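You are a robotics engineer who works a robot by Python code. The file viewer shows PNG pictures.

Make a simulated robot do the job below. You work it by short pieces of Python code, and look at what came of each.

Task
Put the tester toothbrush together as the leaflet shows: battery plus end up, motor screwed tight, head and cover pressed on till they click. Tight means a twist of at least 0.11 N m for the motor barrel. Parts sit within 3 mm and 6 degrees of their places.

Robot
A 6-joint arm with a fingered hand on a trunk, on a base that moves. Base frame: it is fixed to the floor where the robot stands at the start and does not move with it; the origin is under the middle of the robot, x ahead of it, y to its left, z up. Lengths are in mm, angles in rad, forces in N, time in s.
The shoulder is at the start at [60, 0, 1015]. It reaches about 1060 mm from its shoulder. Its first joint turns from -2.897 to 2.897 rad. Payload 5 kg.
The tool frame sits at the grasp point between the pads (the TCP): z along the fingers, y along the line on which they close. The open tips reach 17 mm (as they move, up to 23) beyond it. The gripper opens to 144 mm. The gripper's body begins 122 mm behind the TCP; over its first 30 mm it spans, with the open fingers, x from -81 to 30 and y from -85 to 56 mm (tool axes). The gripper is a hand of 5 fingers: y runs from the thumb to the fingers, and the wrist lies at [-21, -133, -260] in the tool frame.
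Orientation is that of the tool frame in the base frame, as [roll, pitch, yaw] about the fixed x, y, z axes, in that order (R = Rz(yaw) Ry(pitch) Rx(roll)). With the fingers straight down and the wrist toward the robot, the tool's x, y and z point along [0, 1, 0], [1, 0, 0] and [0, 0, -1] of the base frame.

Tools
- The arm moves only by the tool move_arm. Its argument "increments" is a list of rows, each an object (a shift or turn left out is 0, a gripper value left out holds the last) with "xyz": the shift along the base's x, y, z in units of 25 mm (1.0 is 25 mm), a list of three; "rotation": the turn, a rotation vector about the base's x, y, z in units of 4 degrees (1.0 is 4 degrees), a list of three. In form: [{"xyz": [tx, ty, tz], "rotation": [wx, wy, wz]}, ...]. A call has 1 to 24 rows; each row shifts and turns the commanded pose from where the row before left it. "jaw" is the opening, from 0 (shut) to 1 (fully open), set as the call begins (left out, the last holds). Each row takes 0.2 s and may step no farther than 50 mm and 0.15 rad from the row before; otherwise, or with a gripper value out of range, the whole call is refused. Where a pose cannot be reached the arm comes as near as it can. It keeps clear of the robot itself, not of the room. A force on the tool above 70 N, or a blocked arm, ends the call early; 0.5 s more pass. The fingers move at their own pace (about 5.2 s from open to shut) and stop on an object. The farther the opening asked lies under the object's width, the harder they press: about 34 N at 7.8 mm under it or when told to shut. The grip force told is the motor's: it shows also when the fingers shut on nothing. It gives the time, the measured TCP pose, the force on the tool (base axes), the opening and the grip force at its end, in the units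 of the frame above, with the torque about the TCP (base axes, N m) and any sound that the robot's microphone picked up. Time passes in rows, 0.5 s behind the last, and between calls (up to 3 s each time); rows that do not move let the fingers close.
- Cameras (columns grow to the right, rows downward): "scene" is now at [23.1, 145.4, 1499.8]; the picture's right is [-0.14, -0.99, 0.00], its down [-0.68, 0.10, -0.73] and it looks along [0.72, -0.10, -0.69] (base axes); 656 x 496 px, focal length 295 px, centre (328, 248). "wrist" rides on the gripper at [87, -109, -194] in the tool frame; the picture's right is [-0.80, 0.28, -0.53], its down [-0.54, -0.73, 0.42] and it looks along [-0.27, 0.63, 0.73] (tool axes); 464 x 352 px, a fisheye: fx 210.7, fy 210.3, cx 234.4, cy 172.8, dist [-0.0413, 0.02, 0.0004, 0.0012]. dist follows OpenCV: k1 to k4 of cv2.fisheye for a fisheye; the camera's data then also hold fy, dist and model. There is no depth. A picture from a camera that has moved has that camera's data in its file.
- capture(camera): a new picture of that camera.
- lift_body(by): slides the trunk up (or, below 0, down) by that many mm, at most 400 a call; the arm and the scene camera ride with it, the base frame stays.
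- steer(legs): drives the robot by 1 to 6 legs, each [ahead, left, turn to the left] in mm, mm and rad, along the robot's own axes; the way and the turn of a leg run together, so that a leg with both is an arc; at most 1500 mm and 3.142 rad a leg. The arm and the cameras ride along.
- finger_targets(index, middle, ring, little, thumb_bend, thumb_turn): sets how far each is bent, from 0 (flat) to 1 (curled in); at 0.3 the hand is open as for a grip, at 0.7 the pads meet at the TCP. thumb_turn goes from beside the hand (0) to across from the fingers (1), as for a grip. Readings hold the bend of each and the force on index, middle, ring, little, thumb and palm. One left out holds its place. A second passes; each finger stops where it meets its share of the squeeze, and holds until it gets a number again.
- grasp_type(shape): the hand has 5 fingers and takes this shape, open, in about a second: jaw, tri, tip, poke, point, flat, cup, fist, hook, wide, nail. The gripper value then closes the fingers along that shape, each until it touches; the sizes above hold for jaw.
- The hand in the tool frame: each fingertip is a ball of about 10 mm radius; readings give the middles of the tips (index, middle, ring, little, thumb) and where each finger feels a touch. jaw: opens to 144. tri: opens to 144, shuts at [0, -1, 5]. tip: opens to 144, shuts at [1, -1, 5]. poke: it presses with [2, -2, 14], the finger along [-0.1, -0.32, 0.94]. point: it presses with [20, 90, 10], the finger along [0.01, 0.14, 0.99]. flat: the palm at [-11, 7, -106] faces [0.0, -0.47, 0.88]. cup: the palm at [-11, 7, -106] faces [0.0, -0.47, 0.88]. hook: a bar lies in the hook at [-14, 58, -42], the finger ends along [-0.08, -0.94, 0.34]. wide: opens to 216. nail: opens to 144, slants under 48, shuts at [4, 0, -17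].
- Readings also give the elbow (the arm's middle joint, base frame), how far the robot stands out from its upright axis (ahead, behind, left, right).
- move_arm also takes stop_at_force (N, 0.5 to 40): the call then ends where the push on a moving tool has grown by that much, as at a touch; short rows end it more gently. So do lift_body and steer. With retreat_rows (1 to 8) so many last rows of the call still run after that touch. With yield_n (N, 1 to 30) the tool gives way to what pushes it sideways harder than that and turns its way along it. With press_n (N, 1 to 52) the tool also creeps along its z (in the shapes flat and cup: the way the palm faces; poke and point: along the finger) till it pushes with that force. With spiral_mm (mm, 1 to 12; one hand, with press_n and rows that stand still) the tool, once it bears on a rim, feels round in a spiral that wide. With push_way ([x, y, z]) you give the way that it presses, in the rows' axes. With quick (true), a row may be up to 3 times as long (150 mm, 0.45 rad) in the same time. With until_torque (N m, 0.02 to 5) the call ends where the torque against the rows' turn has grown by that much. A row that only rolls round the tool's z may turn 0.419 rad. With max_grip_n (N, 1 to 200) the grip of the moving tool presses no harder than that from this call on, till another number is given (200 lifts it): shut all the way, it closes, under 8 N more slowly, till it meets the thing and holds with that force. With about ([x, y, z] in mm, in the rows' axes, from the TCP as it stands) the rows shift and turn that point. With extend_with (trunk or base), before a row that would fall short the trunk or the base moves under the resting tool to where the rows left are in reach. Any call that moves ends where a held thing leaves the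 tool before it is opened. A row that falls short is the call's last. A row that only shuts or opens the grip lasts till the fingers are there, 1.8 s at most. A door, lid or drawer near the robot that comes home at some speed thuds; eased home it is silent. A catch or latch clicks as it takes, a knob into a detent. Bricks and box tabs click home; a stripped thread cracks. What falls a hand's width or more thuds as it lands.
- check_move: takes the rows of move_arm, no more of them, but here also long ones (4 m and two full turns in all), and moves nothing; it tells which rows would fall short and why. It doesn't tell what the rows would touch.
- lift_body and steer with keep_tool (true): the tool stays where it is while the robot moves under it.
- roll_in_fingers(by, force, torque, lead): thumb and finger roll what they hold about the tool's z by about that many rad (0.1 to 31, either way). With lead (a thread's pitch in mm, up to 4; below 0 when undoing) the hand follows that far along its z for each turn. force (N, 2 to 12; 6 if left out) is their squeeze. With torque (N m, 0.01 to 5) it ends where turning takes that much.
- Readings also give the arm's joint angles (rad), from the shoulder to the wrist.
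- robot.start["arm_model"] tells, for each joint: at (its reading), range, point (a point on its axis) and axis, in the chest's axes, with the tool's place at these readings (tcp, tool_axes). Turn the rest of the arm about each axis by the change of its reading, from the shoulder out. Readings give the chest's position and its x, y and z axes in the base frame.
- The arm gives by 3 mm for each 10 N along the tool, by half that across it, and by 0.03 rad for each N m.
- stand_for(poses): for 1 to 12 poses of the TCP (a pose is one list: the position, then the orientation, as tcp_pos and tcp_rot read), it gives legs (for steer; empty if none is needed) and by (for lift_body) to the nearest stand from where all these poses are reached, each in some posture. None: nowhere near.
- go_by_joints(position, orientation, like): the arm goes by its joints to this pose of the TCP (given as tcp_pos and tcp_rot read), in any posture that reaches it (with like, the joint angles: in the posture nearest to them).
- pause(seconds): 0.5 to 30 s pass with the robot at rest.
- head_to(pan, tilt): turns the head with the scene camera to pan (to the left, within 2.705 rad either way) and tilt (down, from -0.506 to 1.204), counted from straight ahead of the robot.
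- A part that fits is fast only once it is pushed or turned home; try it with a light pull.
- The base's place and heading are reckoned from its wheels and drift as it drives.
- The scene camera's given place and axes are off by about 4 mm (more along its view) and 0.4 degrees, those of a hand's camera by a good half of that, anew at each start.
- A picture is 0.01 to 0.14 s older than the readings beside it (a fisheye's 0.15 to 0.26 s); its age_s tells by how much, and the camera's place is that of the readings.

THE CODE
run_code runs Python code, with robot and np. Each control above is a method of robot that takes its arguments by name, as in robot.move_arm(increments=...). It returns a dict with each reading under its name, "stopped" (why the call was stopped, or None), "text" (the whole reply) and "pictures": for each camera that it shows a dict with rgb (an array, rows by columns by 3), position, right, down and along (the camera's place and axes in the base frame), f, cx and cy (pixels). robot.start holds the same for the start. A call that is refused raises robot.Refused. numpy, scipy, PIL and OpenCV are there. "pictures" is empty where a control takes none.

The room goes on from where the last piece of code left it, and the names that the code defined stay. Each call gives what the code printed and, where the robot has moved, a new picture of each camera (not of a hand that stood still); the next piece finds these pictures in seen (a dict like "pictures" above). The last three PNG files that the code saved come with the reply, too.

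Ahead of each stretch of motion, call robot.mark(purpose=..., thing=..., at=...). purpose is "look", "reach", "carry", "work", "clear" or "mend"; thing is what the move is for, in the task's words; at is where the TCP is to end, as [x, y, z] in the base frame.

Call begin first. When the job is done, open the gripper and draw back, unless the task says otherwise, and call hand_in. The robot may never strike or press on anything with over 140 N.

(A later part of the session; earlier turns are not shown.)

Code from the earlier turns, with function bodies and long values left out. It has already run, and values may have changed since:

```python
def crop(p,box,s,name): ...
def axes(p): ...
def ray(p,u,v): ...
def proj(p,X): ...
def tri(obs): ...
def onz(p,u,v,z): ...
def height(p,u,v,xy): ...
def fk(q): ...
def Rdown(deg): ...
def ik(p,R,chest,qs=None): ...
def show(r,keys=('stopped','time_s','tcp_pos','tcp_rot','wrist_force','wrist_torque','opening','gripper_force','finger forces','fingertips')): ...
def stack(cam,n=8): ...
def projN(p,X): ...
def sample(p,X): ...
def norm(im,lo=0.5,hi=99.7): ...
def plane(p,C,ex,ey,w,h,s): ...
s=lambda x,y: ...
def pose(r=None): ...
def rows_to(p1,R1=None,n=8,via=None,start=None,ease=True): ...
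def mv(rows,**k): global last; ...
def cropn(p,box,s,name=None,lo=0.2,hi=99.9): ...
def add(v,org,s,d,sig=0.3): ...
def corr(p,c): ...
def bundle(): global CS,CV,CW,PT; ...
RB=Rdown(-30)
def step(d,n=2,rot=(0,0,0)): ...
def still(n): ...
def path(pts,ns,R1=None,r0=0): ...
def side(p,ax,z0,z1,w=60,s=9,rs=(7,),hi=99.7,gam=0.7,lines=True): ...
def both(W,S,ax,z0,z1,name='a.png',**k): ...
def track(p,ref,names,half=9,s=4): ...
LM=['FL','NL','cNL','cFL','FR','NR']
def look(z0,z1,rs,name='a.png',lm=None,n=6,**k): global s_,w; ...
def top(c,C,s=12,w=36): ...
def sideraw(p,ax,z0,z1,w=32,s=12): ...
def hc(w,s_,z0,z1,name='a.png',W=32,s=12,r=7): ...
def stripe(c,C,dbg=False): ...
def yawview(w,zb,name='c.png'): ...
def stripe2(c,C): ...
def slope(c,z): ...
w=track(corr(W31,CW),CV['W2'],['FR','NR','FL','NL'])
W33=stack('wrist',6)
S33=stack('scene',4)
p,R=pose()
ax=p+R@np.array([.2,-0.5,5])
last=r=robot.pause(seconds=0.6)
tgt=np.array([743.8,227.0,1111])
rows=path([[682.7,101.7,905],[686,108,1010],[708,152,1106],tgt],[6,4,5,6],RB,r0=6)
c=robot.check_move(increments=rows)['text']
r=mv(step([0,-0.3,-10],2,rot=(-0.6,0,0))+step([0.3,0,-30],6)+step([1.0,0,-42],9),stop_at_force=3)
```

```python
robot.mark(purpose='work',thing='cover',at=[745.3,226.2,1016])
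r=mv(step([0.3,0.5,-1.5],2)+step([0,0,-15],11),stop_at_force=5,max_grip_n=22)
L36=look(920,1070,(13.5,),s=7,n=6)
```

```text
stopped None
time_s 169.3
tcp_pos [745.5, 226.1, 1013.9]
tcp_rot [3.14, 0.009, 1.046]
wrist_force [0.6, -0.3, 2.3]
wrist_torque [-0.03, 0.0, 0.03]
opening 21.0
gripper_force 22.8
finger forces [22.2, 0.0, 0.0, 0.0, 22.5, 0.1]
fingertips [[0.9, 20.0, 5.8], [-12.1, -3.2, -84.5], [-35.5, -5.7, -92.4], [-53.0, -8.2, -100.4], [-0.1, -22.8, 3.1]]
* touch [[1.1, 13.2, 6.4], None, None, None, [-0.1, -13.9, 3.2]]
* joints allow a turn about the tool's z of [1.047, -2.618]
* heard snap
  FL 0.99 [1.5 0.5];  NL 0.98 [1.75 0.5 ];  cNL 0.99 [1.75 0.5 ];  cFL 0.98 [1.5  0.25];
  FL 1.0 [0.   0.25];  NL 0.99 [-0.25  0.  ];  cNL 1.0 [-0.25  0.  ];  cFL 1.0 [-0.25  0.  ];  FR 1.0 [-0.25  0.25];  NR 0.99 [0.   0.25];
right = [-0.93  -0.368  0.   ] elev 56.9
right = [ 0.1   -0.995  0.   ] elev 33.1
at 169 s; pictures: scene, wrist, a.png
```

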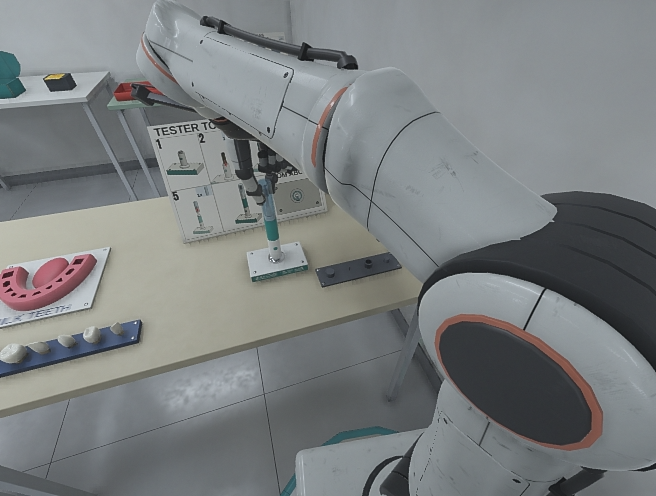

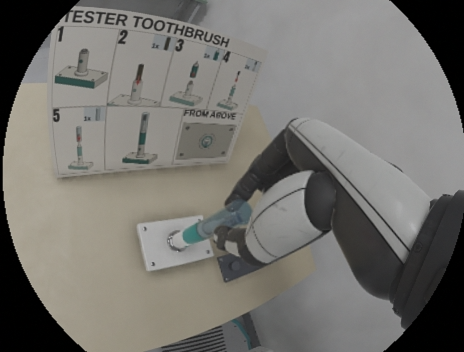

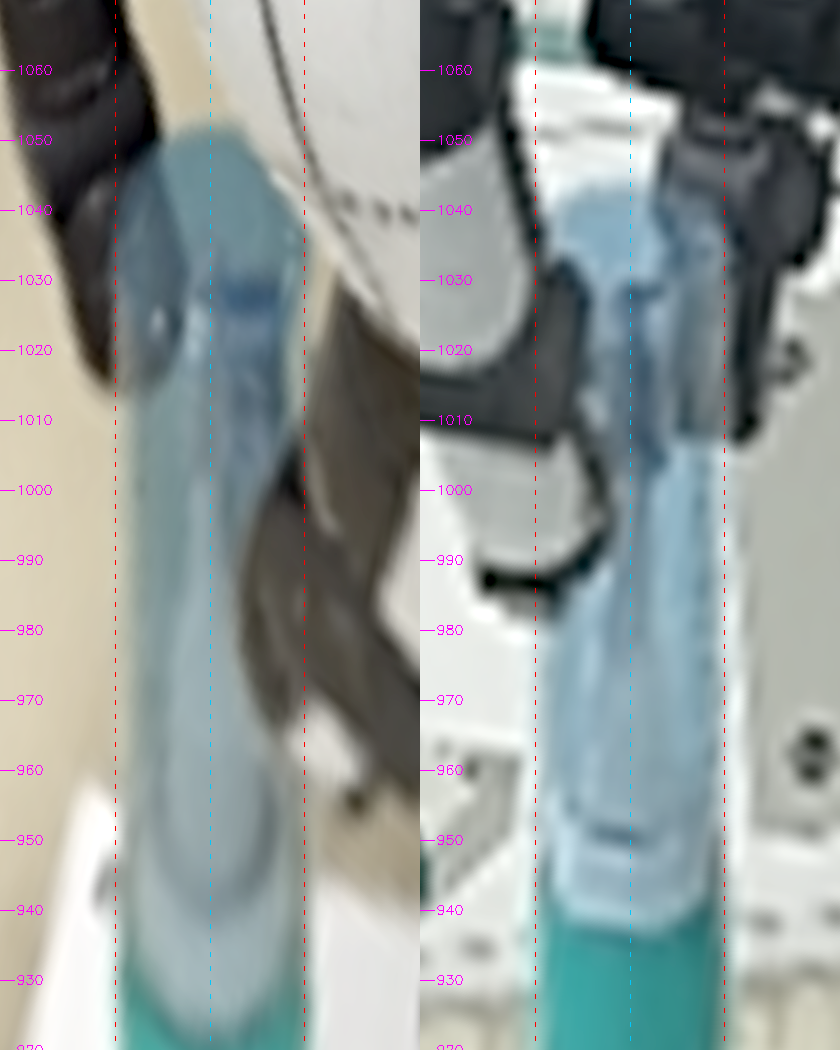

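```python
robot.mark(purpose='work',thing='cover',at=[745.5,226.1,1013])
r=mv(step([0,0,-4.5],5)+still(2),stop_at_force=10)
f=r['wrist_force'][2]
r=mv(step([0,0,7.5],10)+still(2),stop_at_force=float(min(f+3.5,20)))
```

```text
stopped None
time_s 170.8
tcp_pos [744.5, 226.1, 1010.6]
tcp_rot [3.135, 0.003, 1.047]
wrist_force [-0.3, -1.0, 8.2]
wrist_torque [0.0, -0.04, -0.01]
opening 21.4
gripper_force 22.1
finger forces [22.6, 0.1, 0.1, 0.0, 23.5, 0.0]
fingertips [[0.9, 20.0, 5.8], [-12.1, -3.2, -84.5], [-35.5, -5.7, -92.4], [-53.0, -8.2, -100.4], [-0.1, -22.8, 3.1]]
* mean force [-0.56, 0.02, 9.67]
* touch [[0.8, 12.8, 6.4], None, None, None, [-0.8, -14.0, 3.8]]
* joints allow a turn about the tool's z of [1.047, -2.618]
stopped None
time_s 173.4
tcp_pos [745.1, 226.4, 1012.0]
tcp_rot [3.14, 0.007, 1.047]
wrist_force [-0.7, -0.7, -6.2]
wrist_torque [-0.05, -0.07, 0.05]
opening 20.9
gripper_force 22.2
finger forces [21.0, 0.1, 0.0, 0.0, 20.3, 0.0]
fingertips [[0.9, 20.0, 5.8], [-12.1, -3.2, -84.5], [-35.5, -5.7, -92.4], [-53.0, -8.2, -100.4], [-0.1, -22.8, 3.1]]
* mean force [-0.26, -1.36, -5.23]
* touch [[1.3, 12.6, 5.8], None, None, None, [-0.3, -14.0, 3.4]]
* joints allow a turn about the tool's z of [1.047, -2.618]
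at 173 s; pictures: scene, wrist
```

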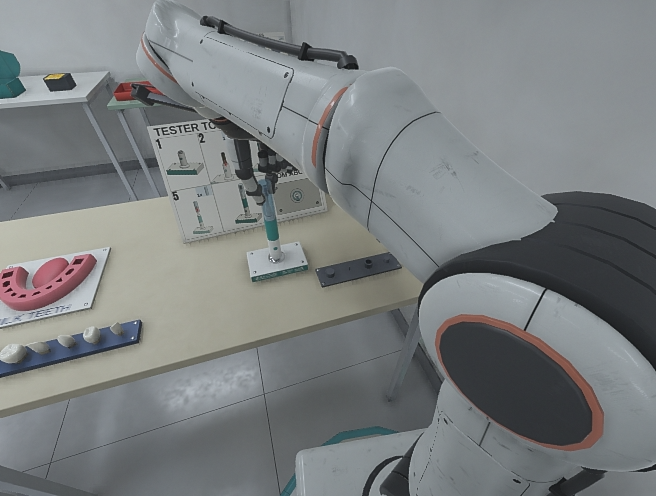

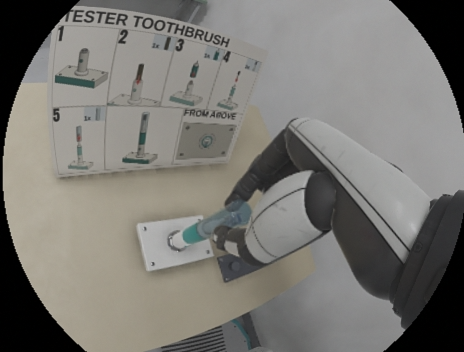

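```python
robot.mark(purpose='clear',thing='cover',at=[620,110,1085])
r=mv(still(1),jaw=64/144)
r=mv(path([[743,223,1062],[700,180,1085],[620,110,1085]],[5,4,5],Rdown(-15),r0=5)+still(1))
L37=look(800,1060,(13.5,),s=4,n=8,lines=False,w=110) if False else None
W37=stack('wrist',8);S37=stack('scene',8)
w=track(corr(W37,CW),CV['W6'],LM); s_=track(corr(S37,CS),CV['S6'],LM)
both(w,s_,PT['H'],800,1060,rs=(13.5,),s=4,w=120)
cropn(S37,(150,100,420,300),5,'b.png');
```

```text
stopped None
time_s 176.2
tcp_pos [744.6, 226.5, 1012.2]
tcp_rot [3.14, 0.006, 1.046]
wrist_force [-0.2, -0.1, -0.3]
wrist_torque [0.0, 0.03, 0.01]
opening 64.0
gripper_force 0.1
finger forces [0.0, 0.0, 0.0, 0.0, 0.1, 0.1]
fingertips [[0.1, 41.8, 5.5], [-12.9, -4.7, -67.0], [-35.9, -10.6, -77.7], [-52.2, -11.6, -88.1], [0.5, -43.5, 3.6]]
* mean force [0.23, -0.09, -0.51]
* joints allow a turn about the tool's z of [1.047, -2.618]
stopped None
time_s 180.2
tcp_pos [621.8, 112.0, 1087.0]
tcp_rot [3.136, 0.003, 1.301]
wrist_force [-0.3, 0.2, -0.8]
wrist_torque [0.0, 0.06, -0.03]
opening 64.0
gripper_force 0.0
finger forces [0.1, 0.1, 0.1, 0.0, 0.0, 0.0]
fingertips [[0.1, 41.8, 5.5], [-12.9, -4.7, -67.0], [-35.9, -10.6, -77.7], [-52.2, -11.6, -88.1], [0.5, -43.5, 3.6]]
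* joints allow a turn about the tool's z of [1.222, 0.0]
  FL 0.96 [0.  1.5];  NL 0.95 [0.   1.25];  cNL 0.92 [1. 1.];  cFL 0.98 [0.75 1.  ];  FR 0.42 [-0.25  0.75];  NR 0.46 [0.5  0.75];
  FL 0.99 [0.   0.25];  NL 0.98 [-0.25  0.  ];  cNL 1.0 [-0.25  0.25];  cFL 0.99 [-0.25  0.  ];  FR 0.98 [0.   0.25];  NR 0.97 [0.  0.5];
right = [ 0.027 -1.     0.   ] elev 59.8
right = [ 0.101 -0.995  0.   ] elev 37.7
at 180 s; pictures: scene, wrist, a.png, b.png
```

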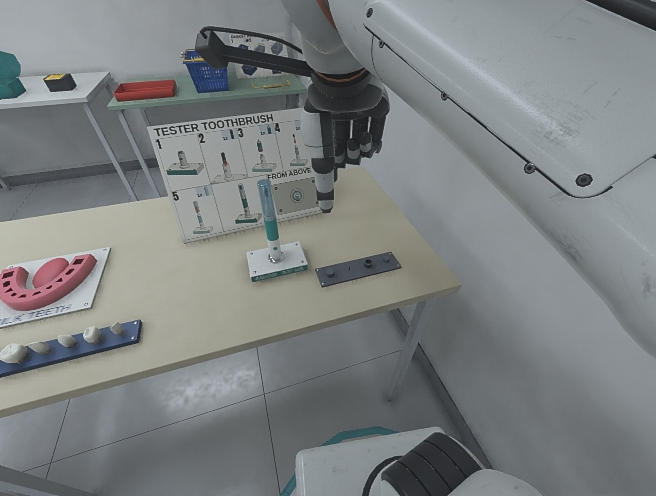

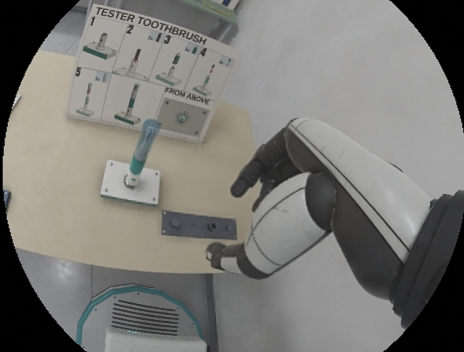

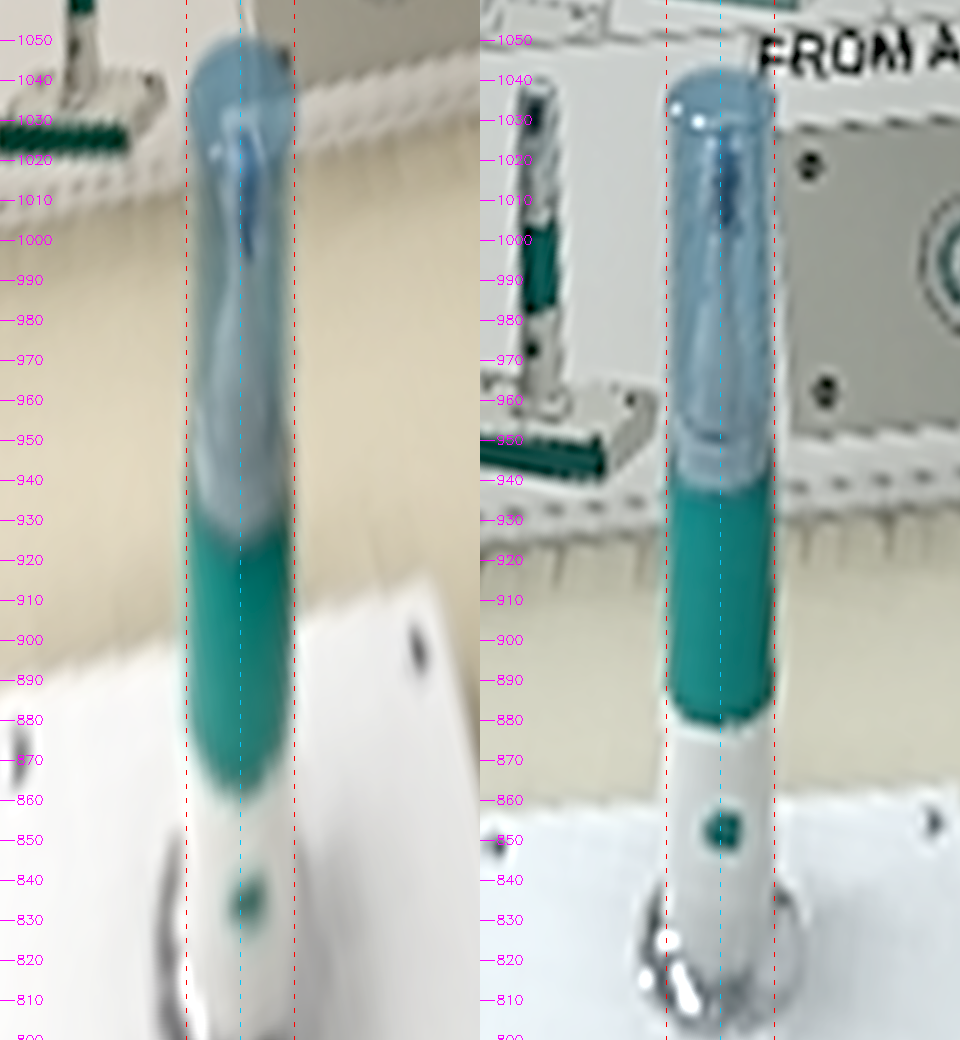

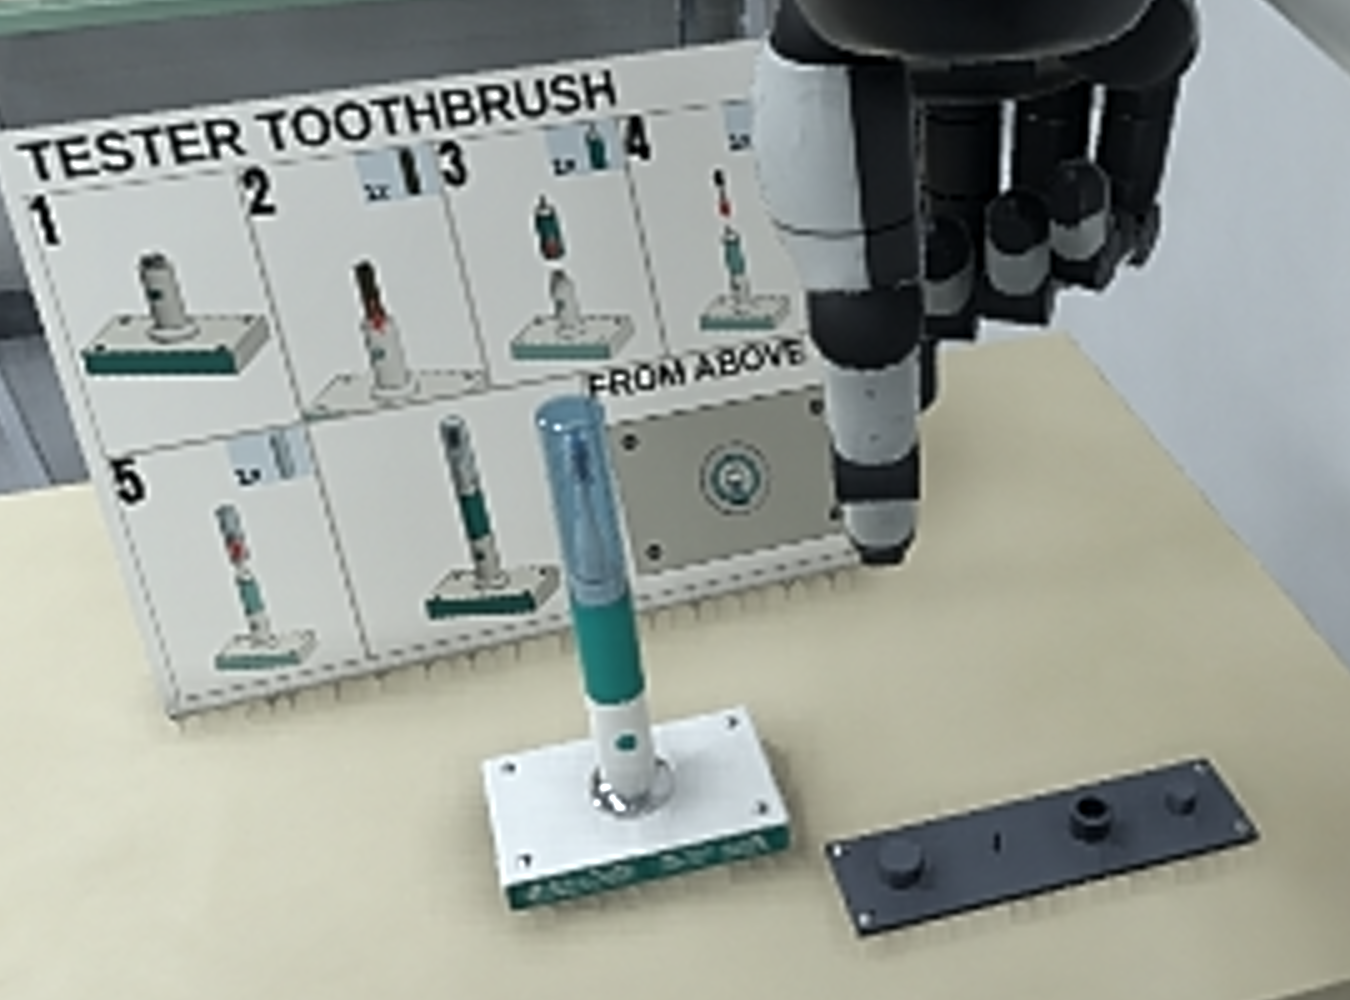

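Request:
hand_in()

```text
Handed in.
```

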